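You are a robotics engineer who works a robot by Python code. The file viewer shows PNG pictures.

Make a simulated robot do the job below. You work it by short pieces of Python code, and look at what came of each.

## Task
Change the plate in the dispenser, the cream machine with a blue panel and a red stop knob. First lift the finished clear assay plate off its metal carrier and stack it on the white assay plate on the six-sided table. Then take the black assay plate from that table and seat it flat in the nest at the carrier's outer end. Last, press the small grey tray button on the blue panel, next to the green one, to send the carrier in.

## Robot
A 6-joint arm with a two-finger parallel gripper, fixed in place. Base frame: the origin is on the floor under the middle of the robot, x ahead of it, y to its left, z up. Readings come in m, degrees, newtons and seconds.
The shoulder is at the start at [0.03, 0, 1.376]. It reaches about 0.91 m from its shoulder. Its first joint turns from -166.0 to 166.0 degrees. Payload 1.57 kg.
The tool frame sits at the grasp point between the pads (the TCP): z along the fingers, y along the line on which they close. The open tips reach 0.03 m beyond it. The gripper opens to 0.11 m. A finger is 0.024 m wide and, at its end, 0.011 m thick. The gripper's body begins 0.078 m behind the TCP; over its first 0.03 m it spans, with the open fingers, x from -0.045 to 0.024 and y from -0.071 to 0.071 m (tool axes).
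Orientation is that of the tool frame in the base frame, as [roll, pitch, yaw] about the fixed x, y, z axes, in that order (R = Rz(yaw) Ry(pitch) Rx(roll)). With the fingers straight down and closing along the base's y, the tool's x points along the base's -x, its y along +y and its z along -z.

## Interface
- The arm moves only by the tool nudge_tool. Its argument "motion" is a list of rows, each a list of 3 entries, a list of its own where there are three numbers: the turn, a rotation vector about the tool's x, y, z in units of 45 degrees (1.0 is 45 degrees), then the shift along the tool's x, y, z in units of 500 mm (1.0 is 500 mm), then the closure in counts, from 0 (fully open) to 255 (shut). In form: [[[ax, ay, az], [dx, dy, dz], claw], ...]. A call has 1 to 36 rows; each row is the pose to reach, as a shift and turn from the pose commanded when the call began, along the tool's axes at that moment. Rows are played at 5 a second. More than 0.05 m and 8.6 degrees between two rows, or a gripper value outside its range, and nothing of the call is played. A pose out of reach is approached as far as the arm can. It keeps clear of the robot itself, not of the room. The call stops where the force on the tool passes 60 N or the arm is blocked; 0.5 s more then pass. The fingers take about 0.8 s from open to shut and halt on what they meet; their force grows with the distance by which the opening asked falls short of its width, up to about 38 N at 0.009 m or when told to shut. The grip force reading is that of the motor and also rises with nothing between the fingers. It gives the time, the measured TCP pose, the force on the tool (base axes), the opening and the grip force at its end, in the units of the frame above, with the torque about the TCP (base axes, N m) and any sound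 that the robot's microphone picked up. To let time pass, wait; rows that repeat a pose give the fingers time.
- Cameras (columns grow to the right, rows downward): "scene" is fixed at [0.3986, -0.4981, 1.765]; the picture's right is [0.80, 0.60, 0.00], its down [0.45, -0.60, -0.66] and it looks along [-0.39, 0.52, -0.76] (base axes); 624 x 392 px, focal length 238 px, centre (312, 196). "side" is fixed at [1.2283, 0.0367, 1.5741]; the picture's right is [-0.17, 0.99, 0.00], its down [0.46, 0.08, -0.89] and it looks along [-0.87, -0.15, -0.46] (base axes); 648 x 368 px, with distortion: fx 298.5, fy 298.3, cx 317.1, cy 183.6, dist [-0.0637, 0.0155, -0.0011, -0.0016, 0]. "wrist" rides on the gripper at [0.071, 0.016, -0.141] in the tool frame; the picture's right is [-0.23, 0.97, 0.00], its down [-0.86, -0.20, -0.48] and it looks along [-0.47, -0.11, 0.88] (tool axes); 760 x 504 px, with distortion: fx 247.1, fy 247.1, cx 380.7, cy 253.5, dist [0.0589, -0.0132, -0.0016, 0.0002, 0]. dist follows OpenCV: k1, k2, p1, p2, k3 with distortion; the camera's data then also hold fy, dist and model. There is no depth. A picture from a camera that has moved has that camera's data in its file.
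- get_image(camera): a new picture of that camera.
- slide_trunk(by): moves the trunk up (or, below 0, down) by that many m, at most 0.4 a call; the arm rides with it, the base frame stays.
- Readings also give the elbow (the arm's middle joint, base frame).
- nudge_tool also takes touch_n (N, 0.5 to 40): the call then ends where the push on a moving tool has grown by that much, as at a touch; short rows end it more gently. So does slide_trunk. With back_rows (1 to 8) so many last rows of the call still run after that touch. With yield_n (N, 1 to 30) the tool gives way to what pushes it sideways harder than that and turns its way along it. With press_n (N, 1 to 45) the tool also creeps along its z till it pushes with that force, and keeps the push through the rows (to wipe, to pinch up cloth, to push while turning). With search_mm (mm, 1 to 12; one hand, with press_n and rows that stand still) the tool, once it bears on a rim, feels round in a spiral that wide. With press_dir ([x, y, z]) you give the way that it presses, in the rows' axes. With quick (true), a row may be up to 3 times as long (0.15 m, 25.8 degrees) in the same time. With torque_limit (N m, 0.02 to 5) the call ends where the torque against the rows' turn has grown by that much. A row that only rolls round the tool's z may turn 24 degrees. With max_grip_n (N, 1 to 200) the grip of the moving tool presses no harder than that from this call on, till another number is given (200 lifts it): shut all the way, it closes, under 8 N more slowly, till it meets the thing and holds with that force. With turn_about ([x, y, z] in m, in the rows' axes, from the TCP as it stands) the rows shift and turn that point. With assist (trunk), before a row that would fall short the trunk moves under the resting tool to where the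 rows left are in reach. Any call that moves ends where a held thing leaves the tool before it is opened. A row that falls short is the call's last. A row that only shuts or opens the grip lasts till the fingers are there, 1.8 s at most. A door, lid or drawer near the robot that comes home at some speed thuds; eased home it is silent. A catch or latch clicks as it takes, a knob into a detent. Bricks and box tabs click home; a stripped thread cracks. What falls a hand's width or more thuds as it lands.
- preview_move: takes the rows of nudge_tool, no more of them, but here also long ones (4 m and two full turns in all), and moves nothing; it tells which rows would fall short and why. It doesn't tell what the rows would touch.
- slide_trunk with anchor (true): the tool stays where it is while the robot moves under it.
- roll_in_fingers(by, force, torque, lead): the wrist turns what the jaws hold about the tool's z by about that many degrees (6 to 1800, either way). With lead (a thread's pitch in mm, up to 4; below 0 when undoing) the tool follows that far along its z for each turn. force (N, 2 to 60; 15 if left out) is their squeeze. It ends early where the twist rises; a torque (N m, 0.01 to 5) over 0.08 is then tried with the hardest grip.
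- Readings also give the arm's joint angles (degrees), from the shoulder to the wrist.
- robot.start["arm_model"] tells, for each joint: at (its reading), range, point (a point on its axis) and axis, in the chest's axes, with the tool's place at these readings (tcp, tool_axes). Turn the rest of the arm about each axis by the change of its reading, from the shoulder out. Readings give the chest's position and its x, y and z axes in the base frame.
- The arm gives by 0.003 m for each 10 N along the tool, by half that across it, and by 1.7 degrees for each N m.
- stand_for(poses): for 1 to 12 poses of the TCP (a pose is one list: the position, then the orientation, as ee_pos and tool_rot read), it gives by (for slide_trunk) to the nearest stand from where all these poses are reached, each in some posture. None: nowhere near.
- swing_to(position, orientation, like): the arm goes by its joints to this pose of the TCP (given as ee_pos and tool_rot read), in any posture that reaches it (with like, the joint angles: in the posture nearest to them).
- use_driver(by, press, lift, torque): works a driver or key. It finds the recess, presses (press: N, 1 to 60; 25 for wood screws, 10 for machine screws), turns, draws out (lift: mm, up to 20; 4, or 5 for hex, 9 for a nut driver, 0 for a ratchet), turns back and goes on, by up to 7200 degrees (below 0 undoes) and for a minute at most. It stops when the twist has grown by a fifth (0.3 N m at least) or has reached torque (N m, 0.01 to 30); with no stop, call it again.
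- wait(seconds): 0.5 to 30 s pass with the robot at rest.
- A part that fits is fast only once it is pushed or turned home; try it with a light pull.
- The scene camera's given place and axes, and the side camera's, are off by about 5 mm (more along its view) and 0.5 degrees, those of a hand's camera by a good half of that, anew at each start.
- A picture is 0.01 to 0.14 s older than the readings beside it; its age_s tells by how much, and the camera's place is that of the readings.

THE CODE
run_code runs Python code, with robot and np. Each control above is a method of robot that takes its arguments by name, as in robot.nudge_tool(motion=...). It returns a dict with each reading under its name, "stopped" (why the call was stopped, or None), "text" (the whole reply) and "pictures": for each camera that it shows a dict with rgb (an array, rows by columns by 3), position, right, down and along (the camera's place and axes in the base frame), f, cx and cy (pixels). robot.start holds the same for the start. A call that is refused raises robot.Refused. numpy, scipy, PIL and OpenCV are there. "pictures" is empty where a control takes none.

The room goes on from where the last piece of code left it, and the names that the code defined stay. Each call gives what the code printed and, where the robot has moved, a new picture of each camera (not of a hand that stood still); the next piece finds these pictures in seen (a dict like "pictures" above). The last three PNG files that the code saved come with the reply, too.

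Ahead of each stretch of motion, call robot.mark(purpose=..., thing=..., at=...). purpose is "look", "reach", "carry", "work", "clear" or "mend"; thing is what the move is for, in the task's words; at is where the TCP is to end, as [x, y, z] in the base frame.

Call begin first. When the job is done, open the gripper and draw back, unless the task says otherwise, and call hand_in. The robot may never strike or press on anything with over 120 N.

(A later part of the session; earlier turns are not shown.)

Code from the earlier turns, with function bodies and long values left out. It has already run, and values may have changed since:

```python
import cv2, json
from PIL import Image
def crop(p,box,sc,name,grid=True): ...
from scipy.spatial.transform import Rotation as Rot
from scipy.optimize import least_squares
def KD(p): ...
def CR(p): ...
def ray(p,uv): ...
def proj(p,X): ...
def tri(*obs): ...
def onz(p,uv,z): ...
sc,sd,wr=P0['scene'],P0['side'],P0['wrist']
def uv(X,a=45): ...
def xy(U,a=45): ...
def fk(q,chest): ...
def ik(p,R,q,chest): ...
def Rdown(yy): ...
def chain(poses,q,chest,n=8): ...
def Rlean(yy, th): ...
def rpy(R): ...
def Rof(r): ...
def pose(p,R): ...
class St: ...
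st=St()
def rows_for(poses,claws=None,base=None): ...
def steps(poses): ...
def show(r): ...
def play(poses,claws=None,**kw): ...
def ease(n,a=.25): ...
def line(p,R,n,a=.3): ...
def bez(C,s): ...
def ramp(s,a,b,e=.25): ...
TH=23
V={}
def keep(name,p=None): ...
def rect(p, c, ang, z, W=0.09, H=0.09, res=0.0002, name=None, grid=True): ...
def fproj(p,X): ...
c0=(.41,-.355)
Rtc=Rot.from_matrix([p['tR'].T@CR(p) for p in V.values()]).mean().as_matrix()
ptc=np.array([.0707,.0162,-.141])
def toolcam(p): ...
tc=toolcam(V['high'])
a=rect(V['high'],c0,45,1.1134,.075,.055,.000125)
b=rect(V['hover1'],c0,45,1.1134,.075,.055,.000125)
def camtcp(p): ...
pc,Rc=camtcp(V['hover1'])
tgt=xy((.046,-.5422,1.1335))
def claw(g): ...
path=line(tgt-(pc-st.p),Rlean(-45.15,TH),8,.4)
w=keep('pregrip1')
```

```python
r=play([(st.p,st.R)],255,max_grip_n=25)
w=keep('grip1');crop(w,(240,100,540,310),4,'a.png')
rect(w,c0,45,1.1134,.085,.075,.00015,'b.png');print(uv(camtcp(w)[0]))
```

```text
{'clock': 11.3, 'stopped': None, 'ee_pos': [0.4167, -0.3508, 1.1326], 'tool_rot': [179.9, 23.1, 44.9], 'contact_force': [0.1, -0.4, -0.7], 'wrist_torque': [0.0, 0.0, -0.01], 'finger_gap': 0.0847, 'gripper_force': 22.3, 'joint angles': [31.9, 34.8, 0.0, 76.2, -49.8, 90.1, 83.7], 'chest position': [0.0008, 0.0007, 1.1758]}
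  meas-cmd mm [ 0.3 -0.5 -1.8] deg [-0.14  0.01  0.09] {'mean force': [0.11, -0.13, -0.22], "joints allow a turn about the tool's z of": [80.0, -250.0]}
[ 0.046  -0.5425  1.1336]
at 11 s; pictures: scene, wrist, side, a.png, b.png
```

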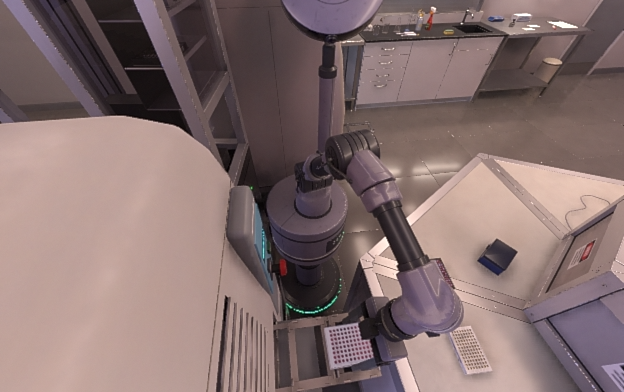

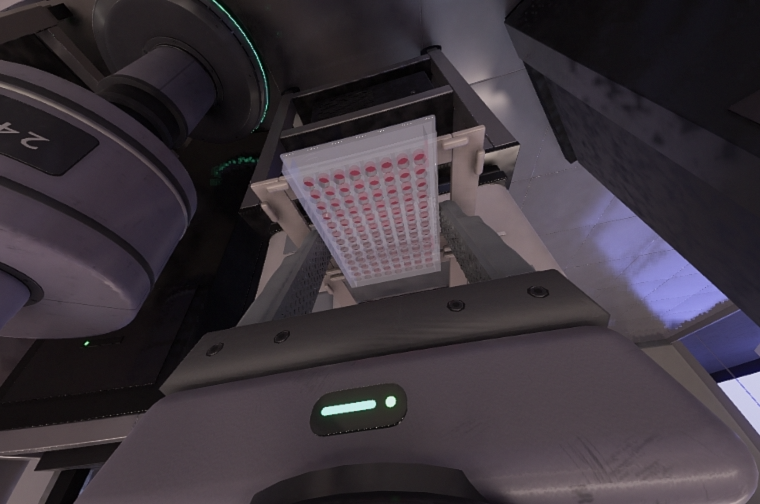

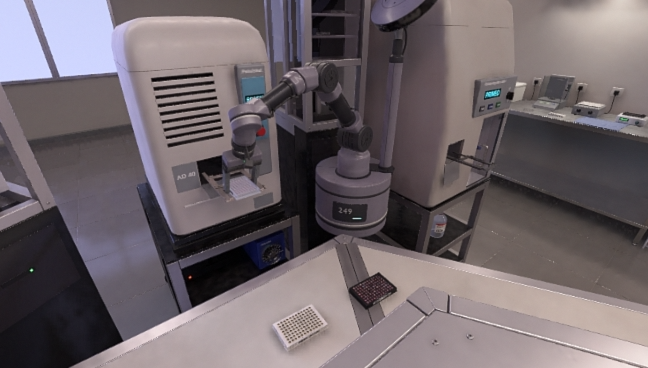

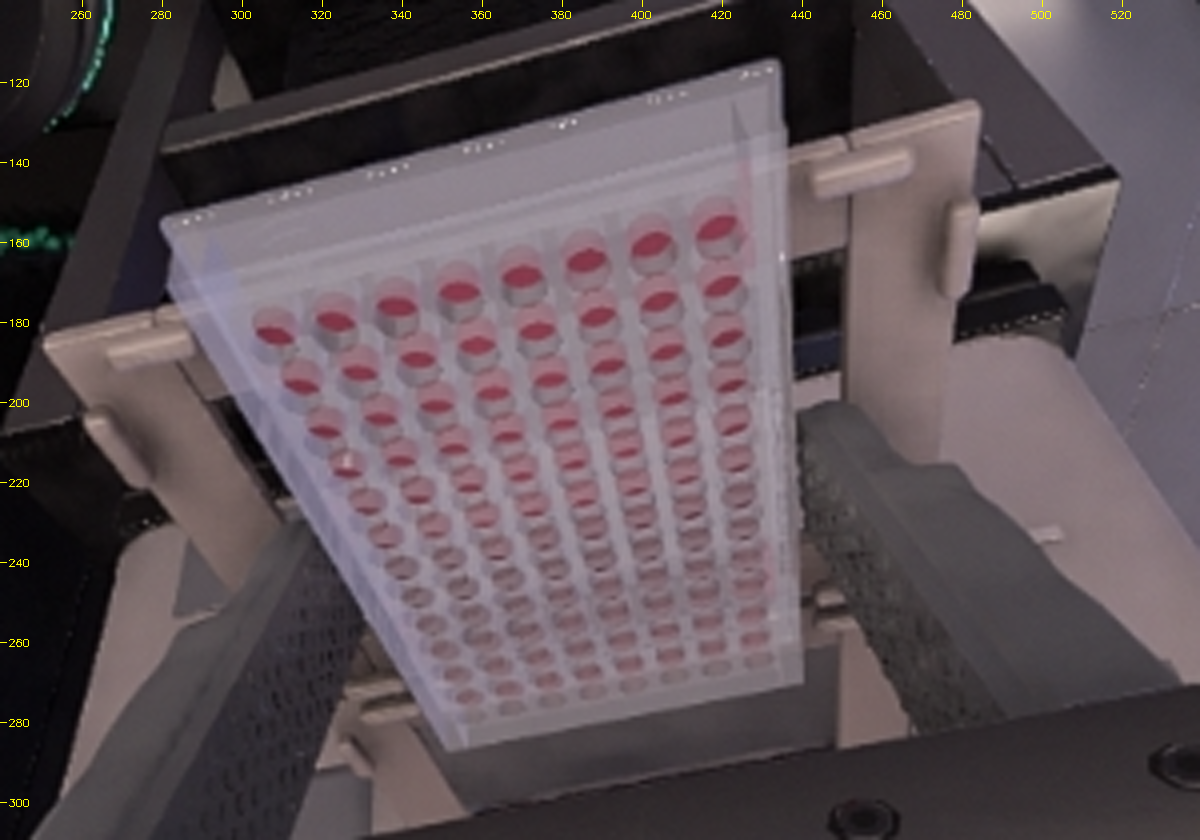

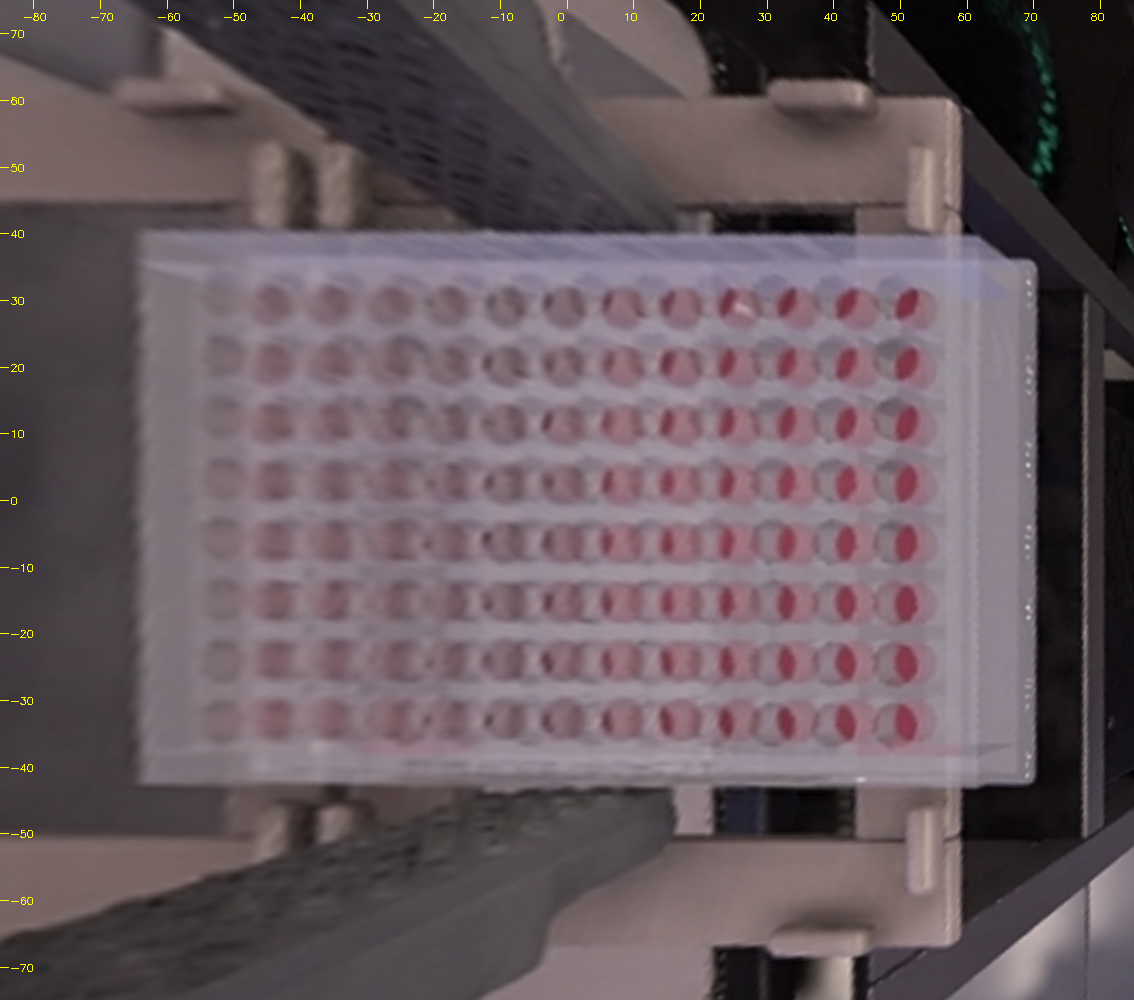

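```python
def dirv(a): a=np.radians(a);return np.array([np.cos(a),np.sin(a),0])
wc=np.array([.7186,-.0952,.875]);wy=43.4
place=wc+.007*dirv(wy+90)+[0,0,.0343]
U0=uv(st.p);Ue=uv(place)+[-.04,0,.08];n=26
C=[U0,U0+[0,0,.09],U0+[.02,0,.10],U0+[.22,0,.10],Ue+[-.06,0,.10],Ue]
path=[(xy(bez(C,s)),Rlean(-45.15+(wy+45.15)*ramp(t,.2,.97,.3),TH)) for s,t in zip(ease(n,.3),np.linspace(0,1,n+1)[1:])]
print(steps(path))
PLc=np.array([st.R.T@(np.array([.411,-.356,1.099])+a*dirv(45)+b*dirv(135)-st.p) for a in(-.064,.064) for b in(-.043,.043)])
for p,R in path[::2]:
    W=np.array([uv(p+R@g) for g in PLc]);print(uv(p),W[np.argmin(W[:,0])])
pv=robot.preview_move(motion=rows_for(path+[(place-[0,0,.005],path[-1][1])]))['text'];print(pv)
if pv.startswith('every row'):
    robot.mark(purpose='carry',thing='clear assay plate',at=[float(x) for x in place])
    r=play(path)
    w=keep('white1');crop(w,(240,20,540,310),4,'a.png');rect(w,wc,wy+90,.875,.085,.075,.00015,'b.png')
```

```text
(np.float64(0.03611177876117792), np.float64(6.318681318681336))
[ 0.0467 -0.5422  1.136 ] [-0.0251 -0.5854  1.1006]
[ 0.047  -0.5422  1.148 ] [-0.0249 -0.4994  1.1125]
[ 0.0492 -0.5422  1.1683] [-0.0226 -0.5854  1.1329]
[ 0.059  -0.5423  1.1911] [-0.0141 -0.5016  1.1557]
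[ 0.0849 -0.5428  1.2077] [ 0.008  -0.5099  1.1723]
[ 0.1264 -0.5443  1.2108] [ 0.0449 -0.5254  1.1754]
[ 0.179  -0.5471  1.1993] [ 0.0953 -0.5464  1.1639]
[ 0.2366 -0.5515  1.1729] [ 0.1549 -0.5691  1.1374]
[ 0.2927 -0.5571  1.1319] [ 0.2168 -0.5923  1.0965]
[ 0.3411 -0.563   1.0804] [ 0.2747 -0.6139  1.045 ]
[ 0.3729 -0.5668  1.0355] [ 0.3174 -0.6293  1.0001]
[ 0.3914 -0.5682  1.0055] [ 0.3436 -0.6368  0.9701]
[ 0.4    -0.5684  0.991 ] [ 0.3553 -0.6392  0.9556]
every row is in reach
{'clock': 17.0, 'stopped': None, 'ee_pos': [0.6858, -0.1196, 0.9899], 'tool_rot': [179.7, 22.8, 133.2], 'contact_force': [-0.5, -0.3, -0.5], 'wrist_torque': [-0.02, -0.01, 0.03], 'finger_gap': 0.0846, 'gripper_force': 22.9, 'joint angles': [4.9, 54.8, 0.0, 66.0, -35.1, 50.9, 42.1], 'chest position': [0.0008, 0.0007, 1.1758]}
  meas-cmd mm [ 0.3 -1.2  0.6] deg [ 0.34 -0.06 -0.08] {"joints allow a turn about the tool's z of": [130.0, -210.0]}
at 17 s; pictures: scene, wrist, side, a.png, b.png
```

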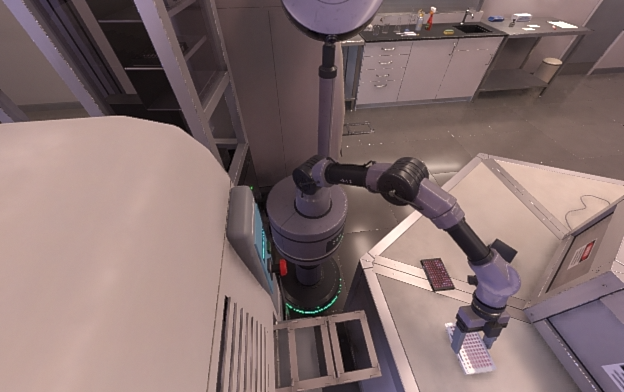

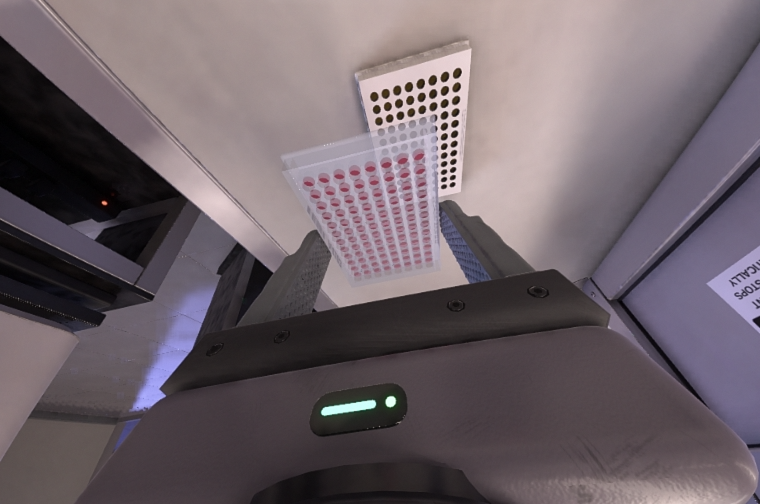

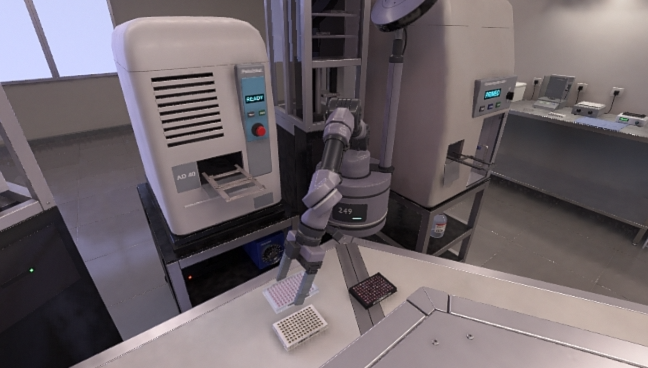

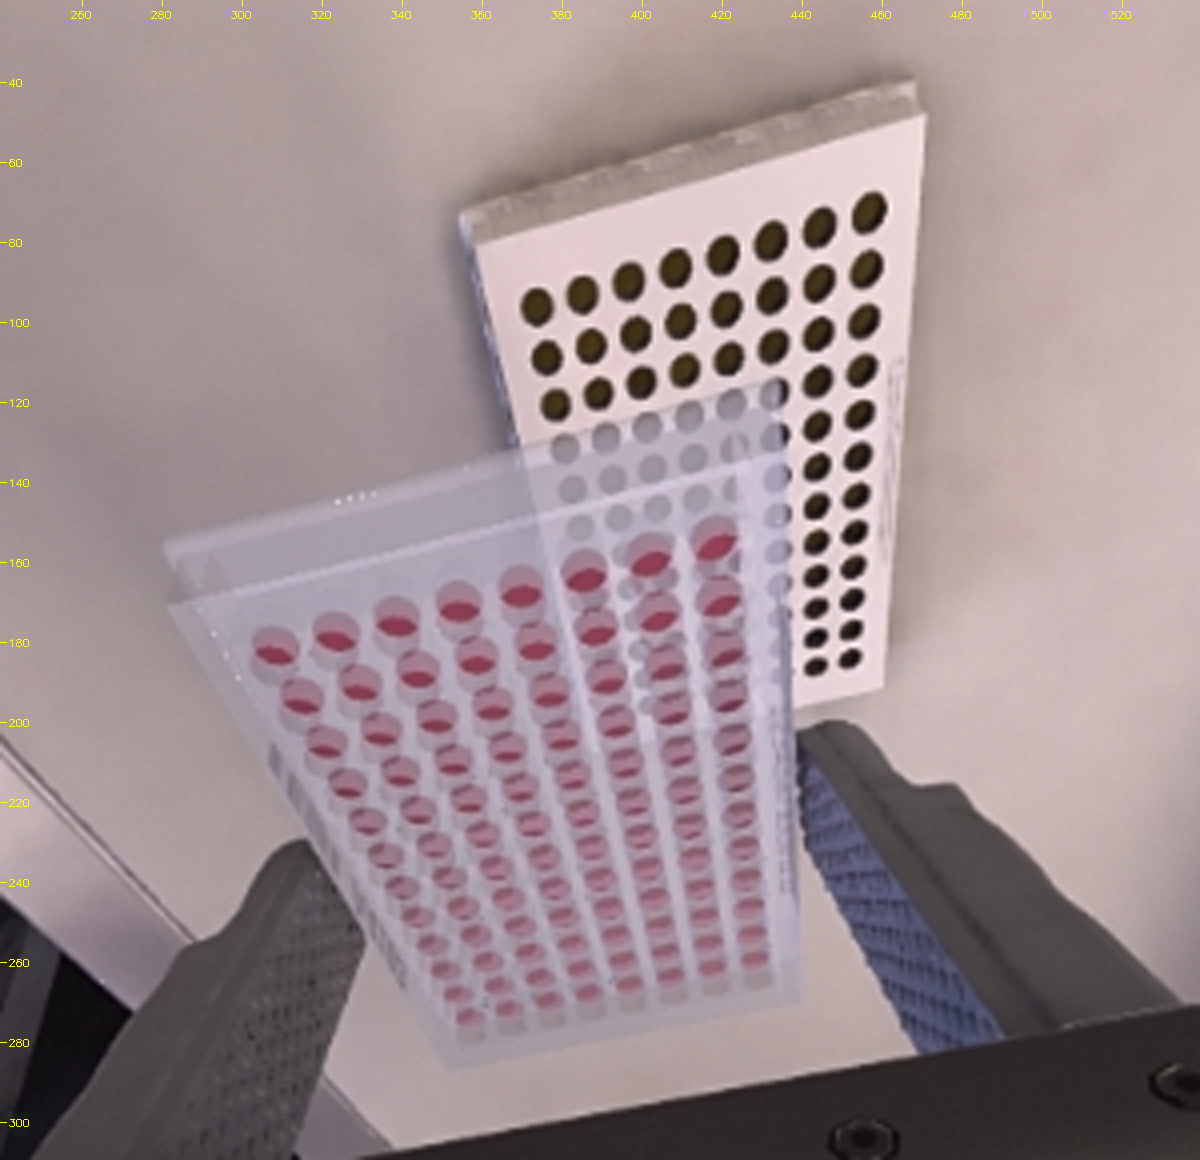

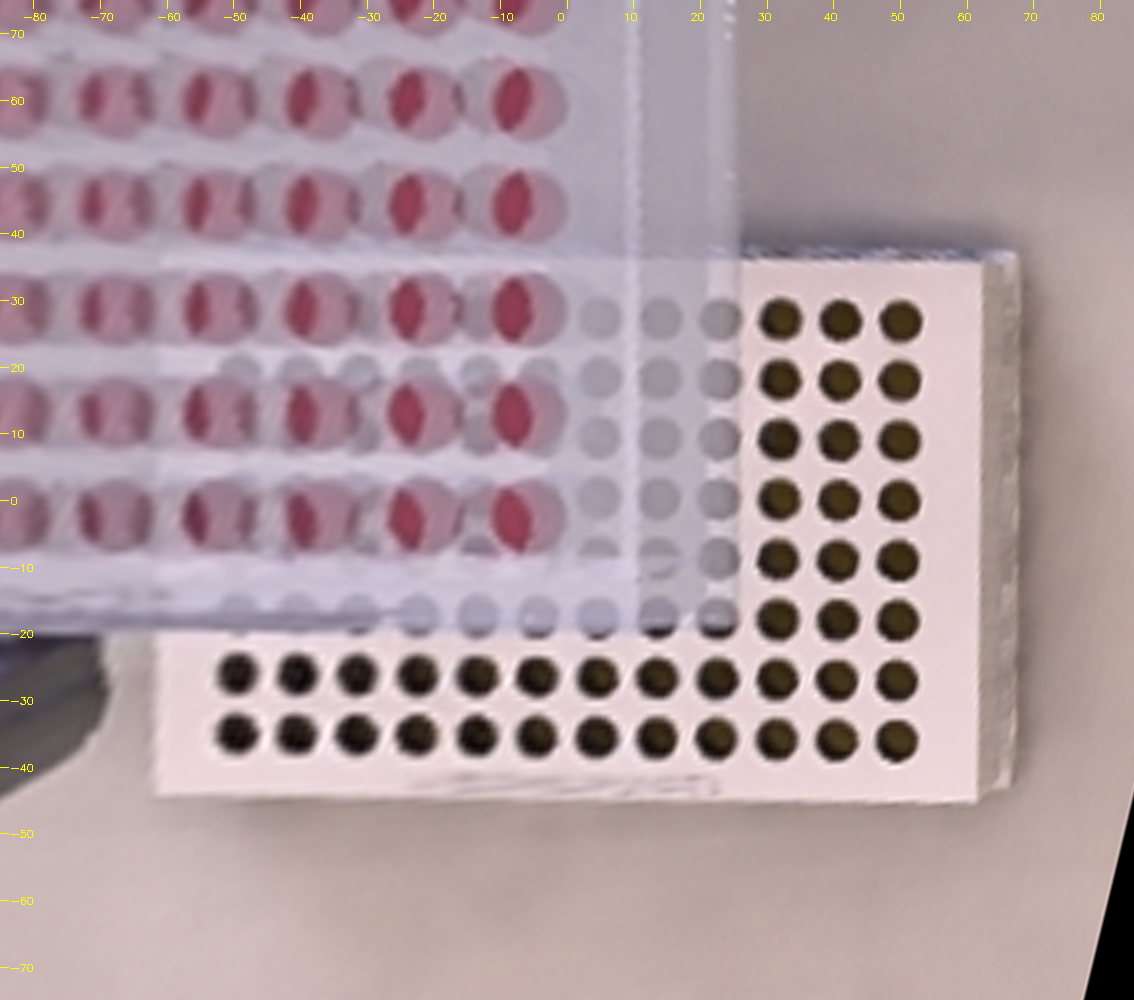

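```python
from scipy import ndimage as ndi
WELL=np.array([[(i-5.5)*.009,(j-3.5)*.009,0] for i in range(12) for j in range(8)])
def Rz(a): return Rot.from_euler('z',a,degrees=True).as_matrix()
def blobs(p,c,ang,z,score,thr,amin=18,amax=42,res=.0002):
    im=rect(p,c,ang,z,.07,.055,res,grid=False).astype(float);m=score(im)>thr
    lab,n=ndi.label(m);out=[]
    for k in range(1,n+1):
        ys,xs=np.nonzero(lab==k);A=len(xs)*(res*1e3)**2
        if amin<A<amax: out.append((xs.mean()*res-.07,.055-ys.mean()*res,A))
    out=np.array(out);X=np.array([c[0],c[1],z])+out[:,:1]*dirv(ang)+out[:,1:2]*dirv(ang+90)
    return out,fproj(p,X)
def pnp(p,M,px,c,R,level=False):
    def un(x): return c+x[:3],Rot.from_rotvec([0,0,x[3]] if level else x[3:6]).as_matrix()@R
    def f(x):
        t,RR=un(x);return (fproj(p,M@RR.T+t)-px).ravel()
    s=least_squares(f,np.zeros(4 if level else 6),x_scale=.001);t,RR=un(s.x);return t,RR,np.sqrt(np.mean(s.fun**2))
w=V['white1']
o,px=blobs(w,wc,wy+90,.875,lambda im:-im.mean(2),-110,27,36)
ok=(o[:,0]>.028)|(o[:,1]<-.022);o=o[ok];px=px[ok]
ii=[np.argmin(np.linalg.norm(WELL[:,:2]-(a[:2]-[0,-.004]),axis=1)) for a in o];print(len(ii))
for lv in(False,True):
    wt,wR,e=pnp(w,WELL[ii],px,wc,Rz(wy+90),lv);print(wt,rpy(wR),e)
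def edgepts(p,A,B,n=30,rng=3,sign=0,ch=None,sig=.6):
    g=np.array(p['rgb'],float);g=g.mean(2) if ch is None else g@np.array(ch,float)
    ts=np.linspace(0,1,n);P=fproj(p,A+(B-A)*ts[:,None]);T=np.gradient(P,axis=0);T/=np.linalg.norm(T,axis=1)[:,None];N=np.c_[-T[:,1],T[:,0]]
    s=np.arange(-rng-2,rng+2.01,.1);out=[]
    for P_,N_,T_ in zip(P,N,T):
        pr=np.mean([ndi.map_coordinates(g,[(P_[1]+k*T_[1]+s*N_[1]),(P_[0]+k*T_[0]+s*N_[0])],order=1) for k in(-1.5,-.5,.5,1.5)],0)
        d=ndi.gaussian_filter1d(pr,sig*10,order=1);d=np.abs(d) if sign==0 else d*sign;d[np.abs(s)>rng]=-1e9
        out.append(P_+s[np.argmax(d)]*N_)
    return np.array(out)
def local(p,pts,t,R,zl=0):
    out=[]
    for a in pts:
        o,d=ray(p,a);o=R.T@(o-t);d=R.T@d;out.append(o+d*(zl-o[2])/d[2])
    return np.array(out)
for A,B,k in [((.062,-.035,0),(.062,.035,0),0),((-.062,-.037,0),(-.062,-.02,0),0),((-.055,-.0405,0),(.055,-.0405,0),1),((.03,.0405,0),(.058,.0405,0),1)]:
    L=local(w,edgepts(w,wt+wR@A,wt+wR@B,rng=2),wt,wR);print(np.median(L[:,k]),L[:,k].std())
# held plate in the tool frame
tc=toolcam(w);Rg=Rlean(-45,TH);ht=Rg.T@np.array(xy((-.007,0,-.019)));hR=Rg.T@Rz(45)
hl,hw=.0619,.0407
M=np.array([[hl,hw,0],[hl,-hw,0],[-hl,-hw,0],[-hl,hw,0]])
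ht,hR,e=pnp(tc,M,np.array([(281.5,170.7),(436.3,131.5),(440,269.8),(351.5,286.8)]),ht,hR);print(Rz(45).T@Rg@ht,rpy(Rz(45).T@Rg@hR),e)
def overlay(p,segs,box,s,name,pts=None):
    a=crop(p,box,s,name)
    for A,B in segs:
        P=(fproj(p,np.array(A)+(np.array(B)-A)*np.linspace(0,1,25)[:,None])-box[:2]+.5)*s
        for q in P: cv2.circle(a,(int(q[0]),int(q[1])),1,(0,255,0),-1)
    if pts is not None:
        for q in (fproj(p,pts)-box[:2]+.5)*s: cv2.circle(a,(int(q[0]),int(q[1])),1,(0,255,255),-1)
    Image.fromarray(a).save(name)
def boxsegs(t,R,l,w_,z):
    c=[t+R@np.array([a*l,b*w_,z]) for a,b in[(1,1),(1,-1),(-1,-1),(-1,1)]];return [(c[i],c[(i+1)%4]) for i in range(4)]
ring=np.array([[np.cos(a)*.0032,np.sin(a)*.0032,0] for a in np.linspace(0,2*np.pi,12,endpoint=False)])
overlay(tc,boxsegs(ht,hR,hl,hw,0)+boxsegs(ht,hR,.0639,.0427,-.0144)[:1],(270,105,450,295),6,'a.png',(WELL[[0,7,88,95,40,47]][:,None]+ring).reshape(-1,3)@hR.T+ht)
overlay(w,boxsegs(wt,wR,hl,hw,0)+boxsegs(wt,wR,.0639,.0427,-.0144)[:1],(345,30,480,200),6,'b.png')
P2=dict(seen);rect(seen['scene'],c0,45,1.099,name='c.png');
```

```text
37
[ 0.7214 -0.0922  0.8749] [  0.2276   0.0037 132.7519] 0.03934754592613893
[ 0.7215 -0.0923  0.8748] [  0.      0.    132.792] 0.04525716023134333
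0.061761401912614616 3.9906347762347315e-05
-0.06171357516616659 8.80250726225475e-05
-0.040759553511856776 0.0001315872869419205
0.040615637756848386 6.934941936917112e-05
[-0.0065 -0.0002 -0.019 ] [ 0.3598 -0.2316 -0.3439] 0.07387299622491578
at 17 s; pictures: a.png, b.png, c.png
```

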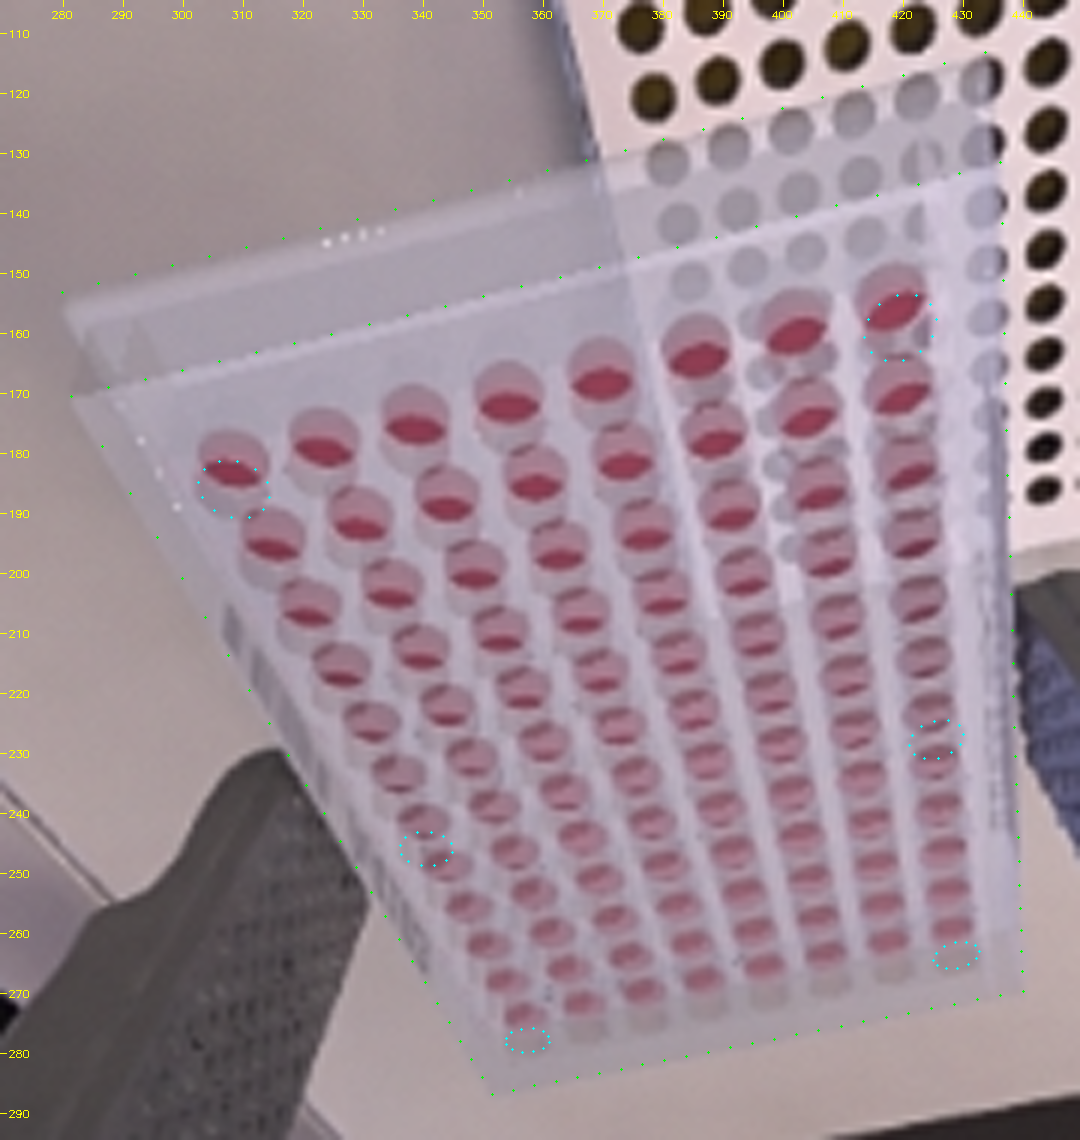

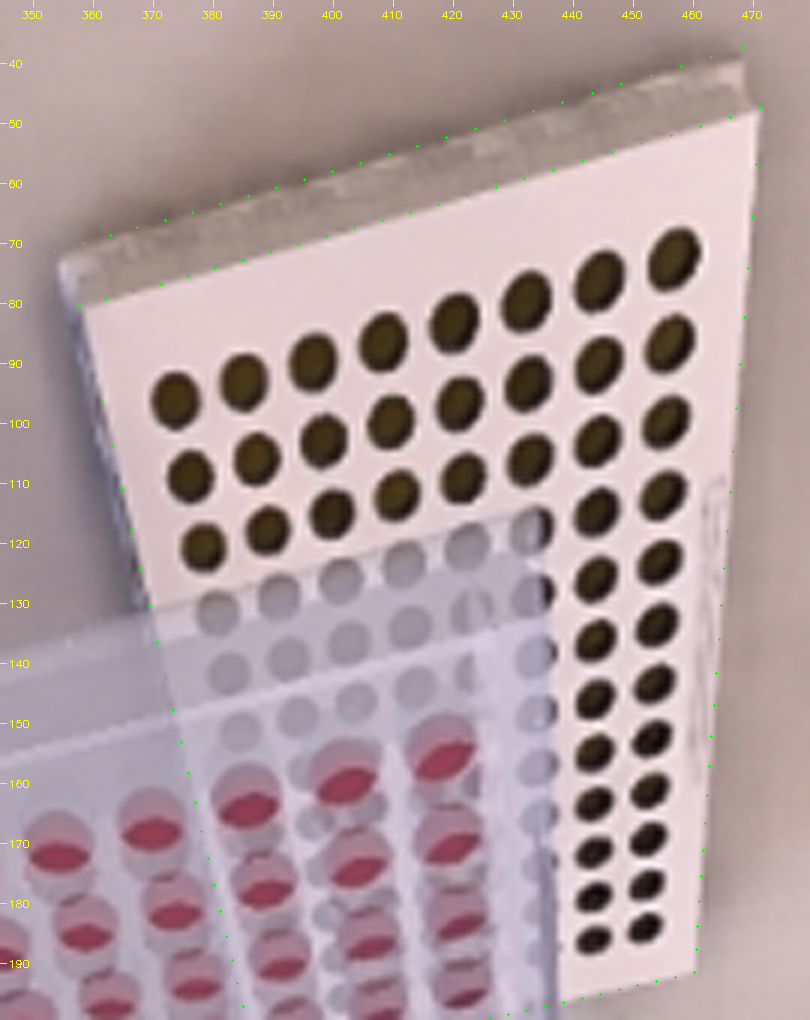

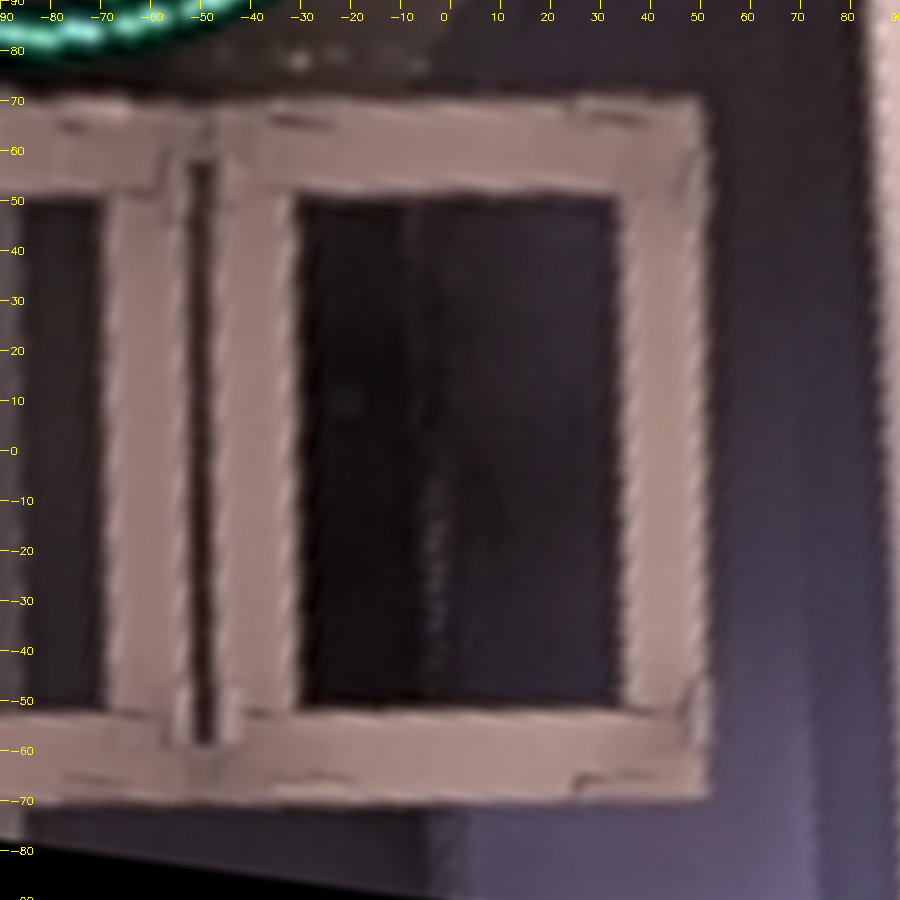

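```python
wt,wR,e=pnp(w,WELL[ii],px,wc,Rz(wy+90))
def goal(p,t,R,up):
    pc,Rc=camtcp(p);Rt=R@hR.T;pt=t+R@np.array([0,0,up])-Rt@ht
    dR=Rc.T@Rt;dp=Rc.T@(pt-pc)
    print('delta world mm',(pt-pc)*1e3,'deg',Rot.from_matrix(Rt@Rc.T).as_rotvec(degrees=True))
    return st.p+(pt-pc),Rt@Rc.T@st.R
pg,Rg_=goal(w,wt,wR,.0144+.008);print(pg,rpy(Rg_))
n=9;C=[st.p,st.p*.35+pg*.65+[0,0,.025],pg+[0,0,.02],pg];rv=Rot.from_matrix(Rg_@st.R.T).as_rotvec()
path=[(bez(C,s),Rot.from_rotvec(rv*s).as_matrix()@st.R) for s in ease(n,.4)]
robot.mark(purpose='carry',thing='clear assay plate',at=[float(x) for x in pg-[0,0,.008]])
r=play(path)
w=keep('white2');crop(w,(260,80,480,300),5,'a.png');rect(w,wt,132.8,.8748,.085,.075,.00015,'b.png');
```

```text
delta world mm [ 32.4837  31.5496 -71.9493] deg [-0.2741 -0.0313 -0.4007]
[ 0.718  -0.0868  0.9174] [-179.8206   23.2211  133.0697]
{'clock': 19.0, 'stopped': None, 'ee_pos': [0.7173, -0.0872, 0.9154], 'tool_rot': [-179.9, 23.3, 133.3], 'contact_force': [0.1, -0.9, -0.2], 'wrist_torque': [0.0, -0.02, -0.05], 'finger_gap': 0.0846, 'gripper_force': 22.4, 'joint angles': [1.6, 68.1, 0.0, 52.7, -37.2, 52.3, 46.0], 'chest position': [0.0009, 0.0007, 1.1758]}
  meas-cmd mm [-0.7 -0.4 -2. ] deg [-0.01 -0.11  0.26] {"joints allow a turn about the tool's z of": [120.0, -220.0]}
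at 19 s; pictures: scene, wrist, side, a.png, b.png
```

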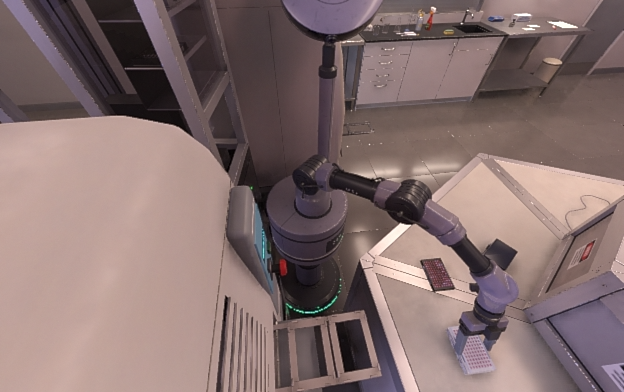

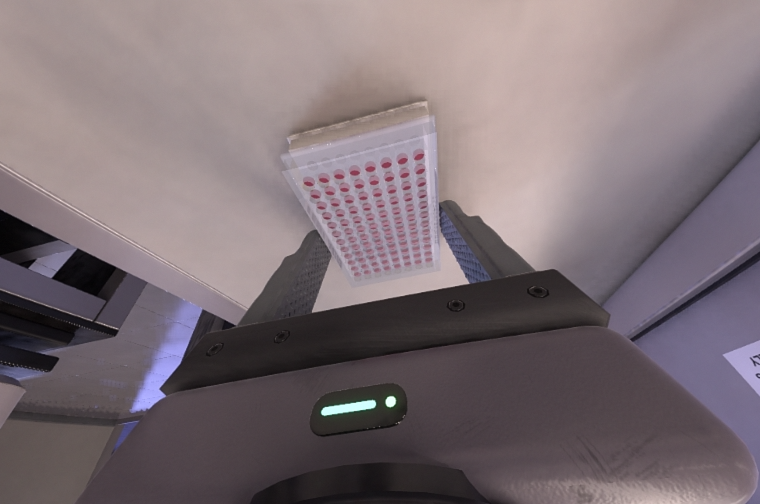

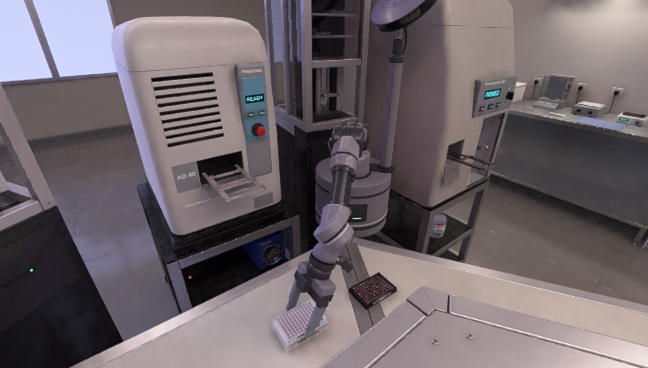

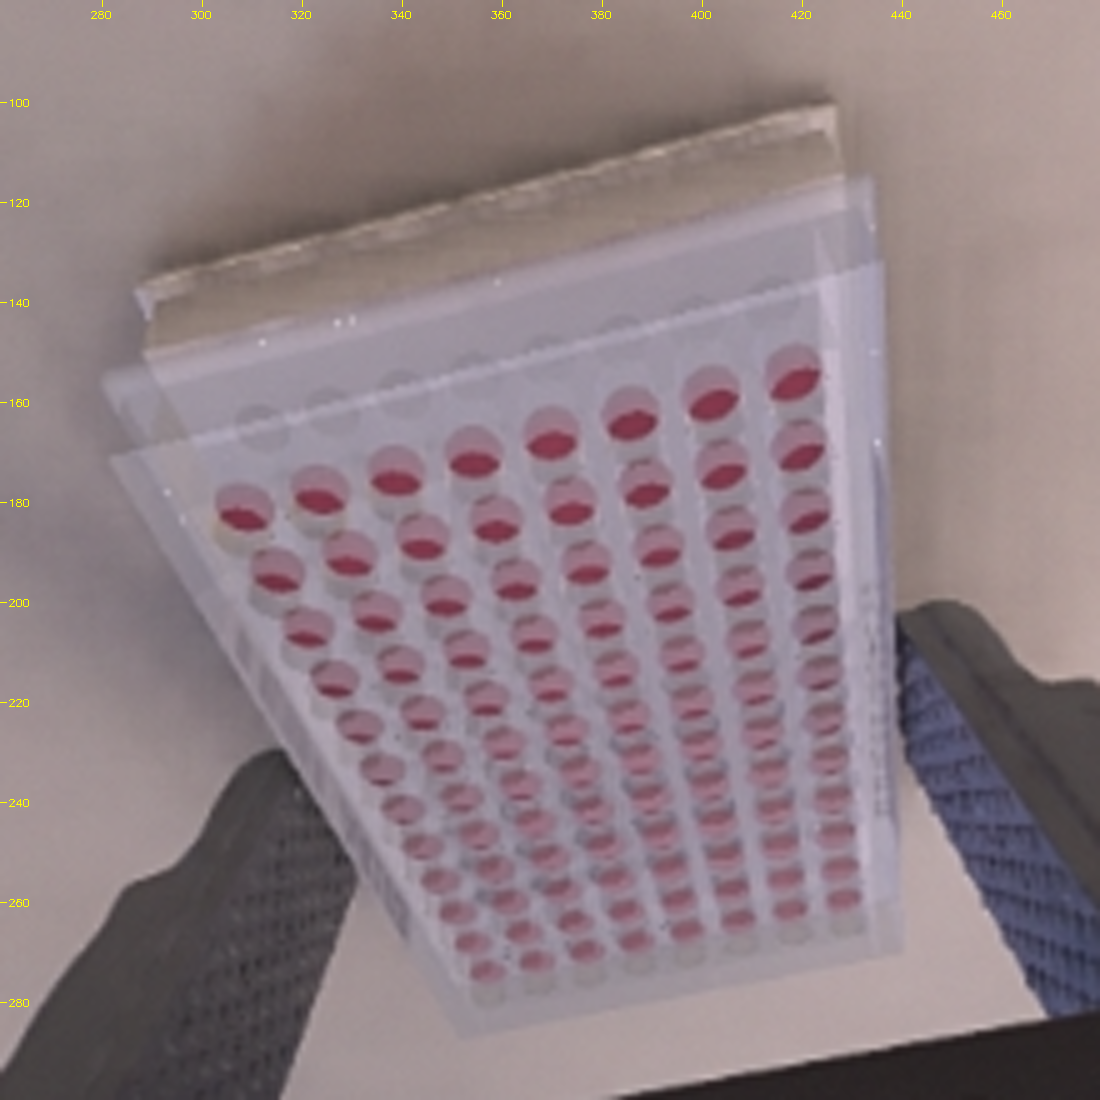

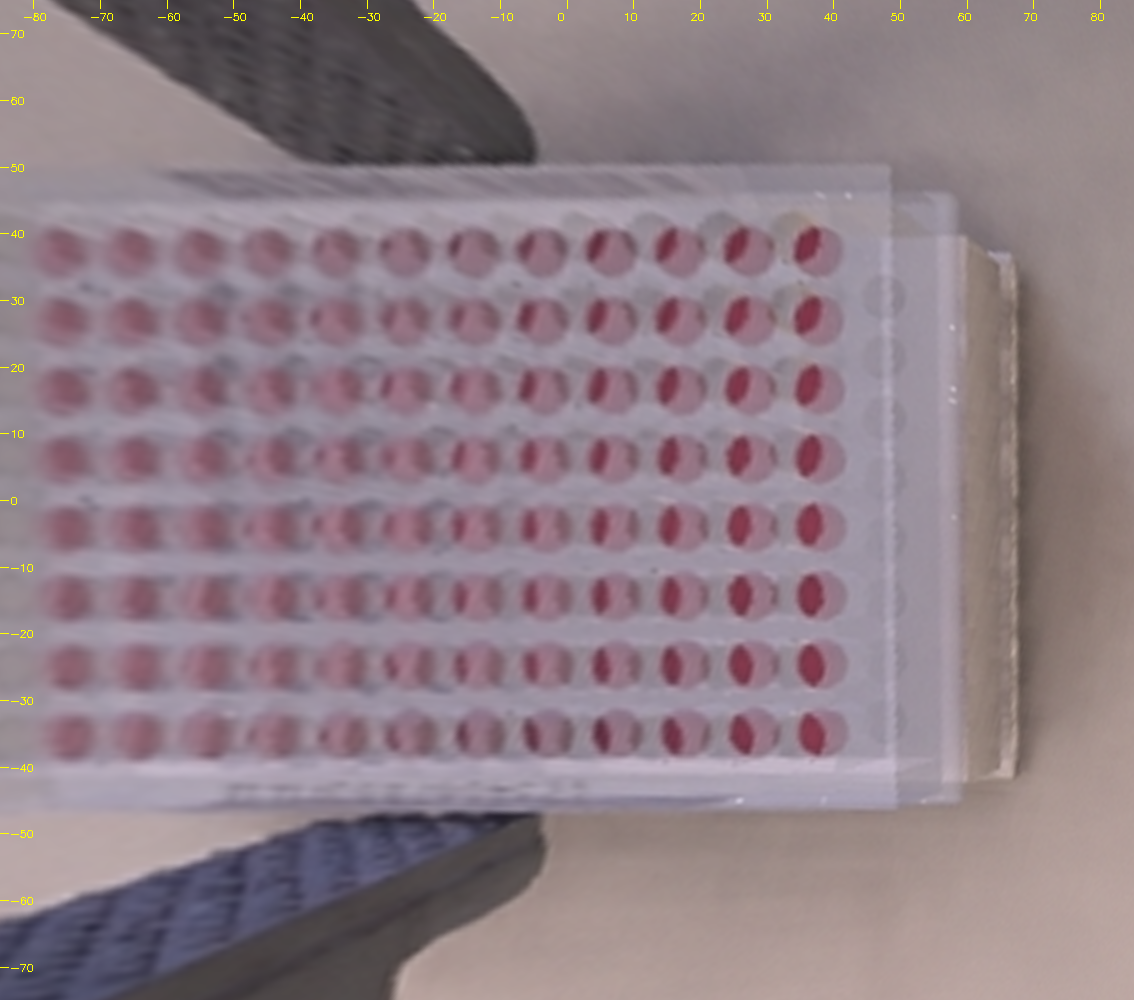

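```python
def fitedges(p,E,t,R,level=True,it=3,rng=2.5,verbose=True,fixz=False):
    # E: (A,B,sign,channel) in the thing's frame
    for k in range(it):
        obs=[edgepts(p,t+R@np.array(A),t+R@np.array(B),n=24,rng=rng if k==0 else 1.2,sign=sg,ch=ch) for A,B,sg,ch in E]
        D=[np.array([ray(p,a)[1] for a in o]) for o in obs]
        def un(x): return t+R@(x[:3]*[1,1,0 if fixz else 1]),R@Rot.from_rotvec([0,0,x[3]] if level else x[3:6]).as_matrix()
        def f(x):
            tt,RR=un(x);out=[]
            for (A,B,_,_),d in zip(E,D):
                nrm=np.cross(tt+RR@np.array(A)-p['position'],tt+RR@np.array(B)-p['position']);out.append(d@nrm/np.linalg.norm(nrm)*p['f'])
            return np.concatenate(out)
        s=least_squares(f,np.zeros(4 if level else 6),x_scale=.001,loss='soft_l1',f_scale=.2);t,R=un(s.x)
    if verbose: print('res',np.round(np.median(s.fun.reshape(len(E),-1),1),2),np.round(s.fun.reshape(len(E),-1).std(1),2))
    return t,R
tc=toolcam(w);hl=.06175
# seed from corners
M=np.array([[hl,hw,0],[hl,-hw,0],[.0495,.0315,0],[.0495,.0225,0]])
t1,R1,e=pnp(w,M,np.array([(288.7,150.3),(428.3,114.3),(312.3,164.8),(326.3,161.5)]),wt,Rz(132.8),True);print(t1,rpy(R1),e)
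E=[((hl,-.036,0),(hl,.036,0),0,(-.5,0,1)),((.058,-hw,0),(.0,-hw,0),0,(1,0,0)),((.06,hw,0),(.04,hw,0),0,(-.7,0,1)),((.0639,-.038,-.0141),(.0639,.038,-.0141),0,None)]
t2,R2=fitedges(w,E,t1,R1,rng=1.2);print(t2,rpy(R2))
goal(w,t1,R1,.0144);goal(w,t2,R2,.0144)
overlay(w,boxsegs(t2,R2,hl,hw,0)+boxsegs(t2,R2,.0639,.0427,-.0144)[:1],(270,90,450,290),6,'a.png',(WELL[88:96][:,None]+ring).reshape(-1,3)@R2.T+t2)
a=rect(w,t2,rpy(R2)[2],t2[2],.075,.055,.000125).astype(float);Image.fromarray(np.clip((a-[155,145,162])*4+128,0,255).astype(np.uint8)).save('b.png')
```

```text
[ 0.7237 -0.0925  0.8749] [  0.       0.     132.8816] 0.27724056771581906
res [-0.65  0.02 -0.04  0.09] [0.56 0.39 0.48 0.12]
[ 0.7238 -0.094   0.8733] [  0.       0.     132.6966]
delta world mm [ 0.4845 -0.6165 -7.3511] deg [ 0.4334 -0.4138 -0.0612]
delta world mm [ 0.5436 -2.119  -8.929 ] deg [ 0.4328 -0.4145 -0.2462]
at 19 s; pictures: a.png, b.png
```

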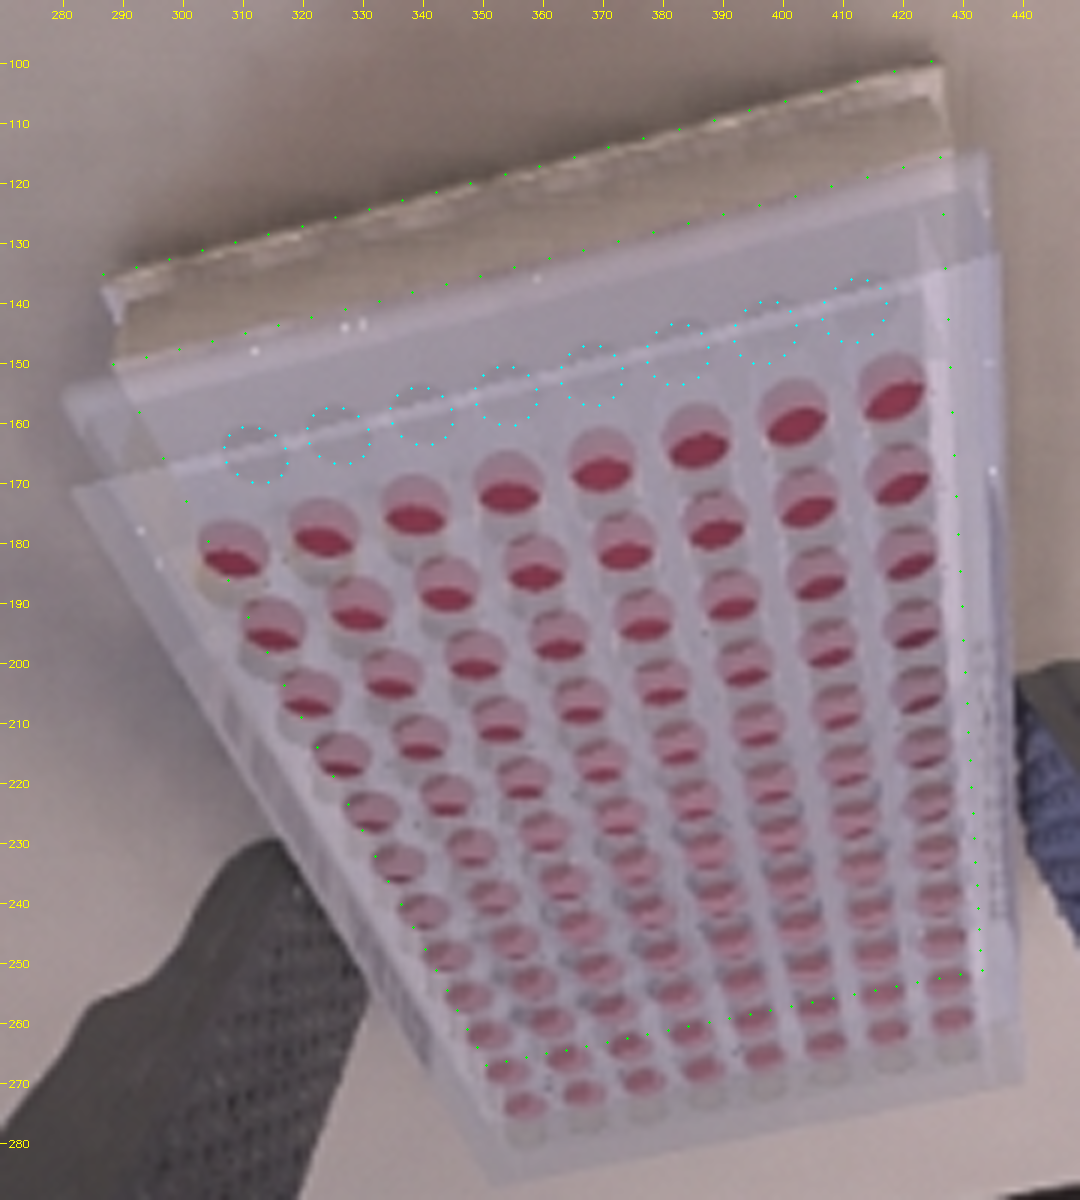

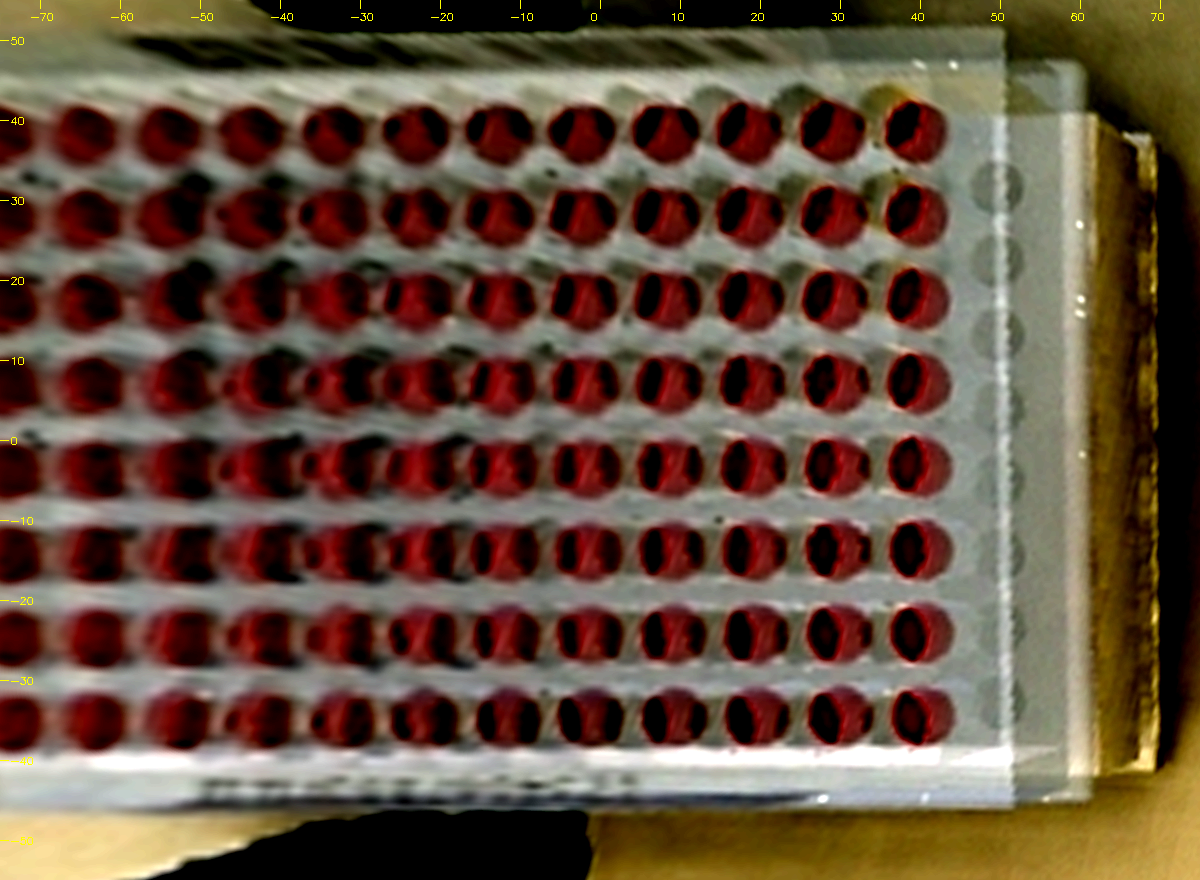

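```python
pb=st.p.copy();Rb=st.R.copy()
path=[(pb+np.array([.0005,-.0006,0])*min(1,(i+1)/2)-[0,0,d],Rb) for i,d in enumerate([.002,.004,.0055,.007,.008,.009,.010,.011,.012])]
r=play(path,touch_n=3)
print(r['text']);print((np.array(r['ee_pos'])-pb)*1e3)
w=keep('white3');crop(w,(260,90,460,300),5,'a.png');print(camtcp(w)[0]-camtcp(V['white2'])[0])
crop(robot.get_image(camera='side')['pictures']['side'],(255,280,345,360),10,'b.png');
```

```text
{'clock': 21.1, 'stopped': "stopped in row 8: the force on the tool changed by as much as was asked; the commanded pose now lies on the row's line, as far along as the tool got", 'ee_pos': [0.7186, -0.0869, 0.908], 'tool_rot': [180.0, 23.3, 133.2], 'contact_force': [-0.7, 0.3, 0.2], 'wrist_torque': [0.03, -0.02, 0.02], 'finger_gap': 0.0846, 'gripper_force': 22.4, 'joint angles': [1.6, 69.0, 0.0, 52.2, -37.1, 51.8, 46.3], 'chest position': [0.0007, 0.0007, 1.1758]}
  meas-cmd mm [0. 0. 0.] deg [0. 0. 0.] {"joints allow a turn about the tool's z of": [120.0, -220.0], 'stopped in row 8': "the force on the tool changed by as much as was asked; the commanded pose now lies on the row's line, as far along as the tool got"}
clock: 21.1
ee_pos: [0.7186, -0.0869, 0.908]
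tool_rot: [180.0, 23.3, 133.2]
contact_force: [-0.7, 0.3, 0.2]
wrist_torque: [0.03, -0.02, 0.02]
finger_gap: 0.0846
gripper_force: 22.4
joint angles: [1.6, 69.0, 0.0, 52.2, -37.1, 51.8, 46.3]
elbow: [0.3621, -0.0092, 1.2631]
joints allow a turn about the tool's z of: [120.0, -220.0]
trunk travel left (down, up): [-0.169, 0.421]
chest position: [0.0007, 0.0007, 1.1758]
chest axes: [[1.0, 0.0, 0.0], [0.0, 1.0, 0.0], [0.0, 0.0, 1.0]]
stopped in row 8: the force on the tool changed by as much as was asked; the commanded pose now lies on the row's line, as far along as the tool got
[ 0.6102 -0.0513 -9.3507]
[-0.0015 -0.0008 -0.0076]
at 21 s; pictures: scene, wrist, side, a.png, b.png
```

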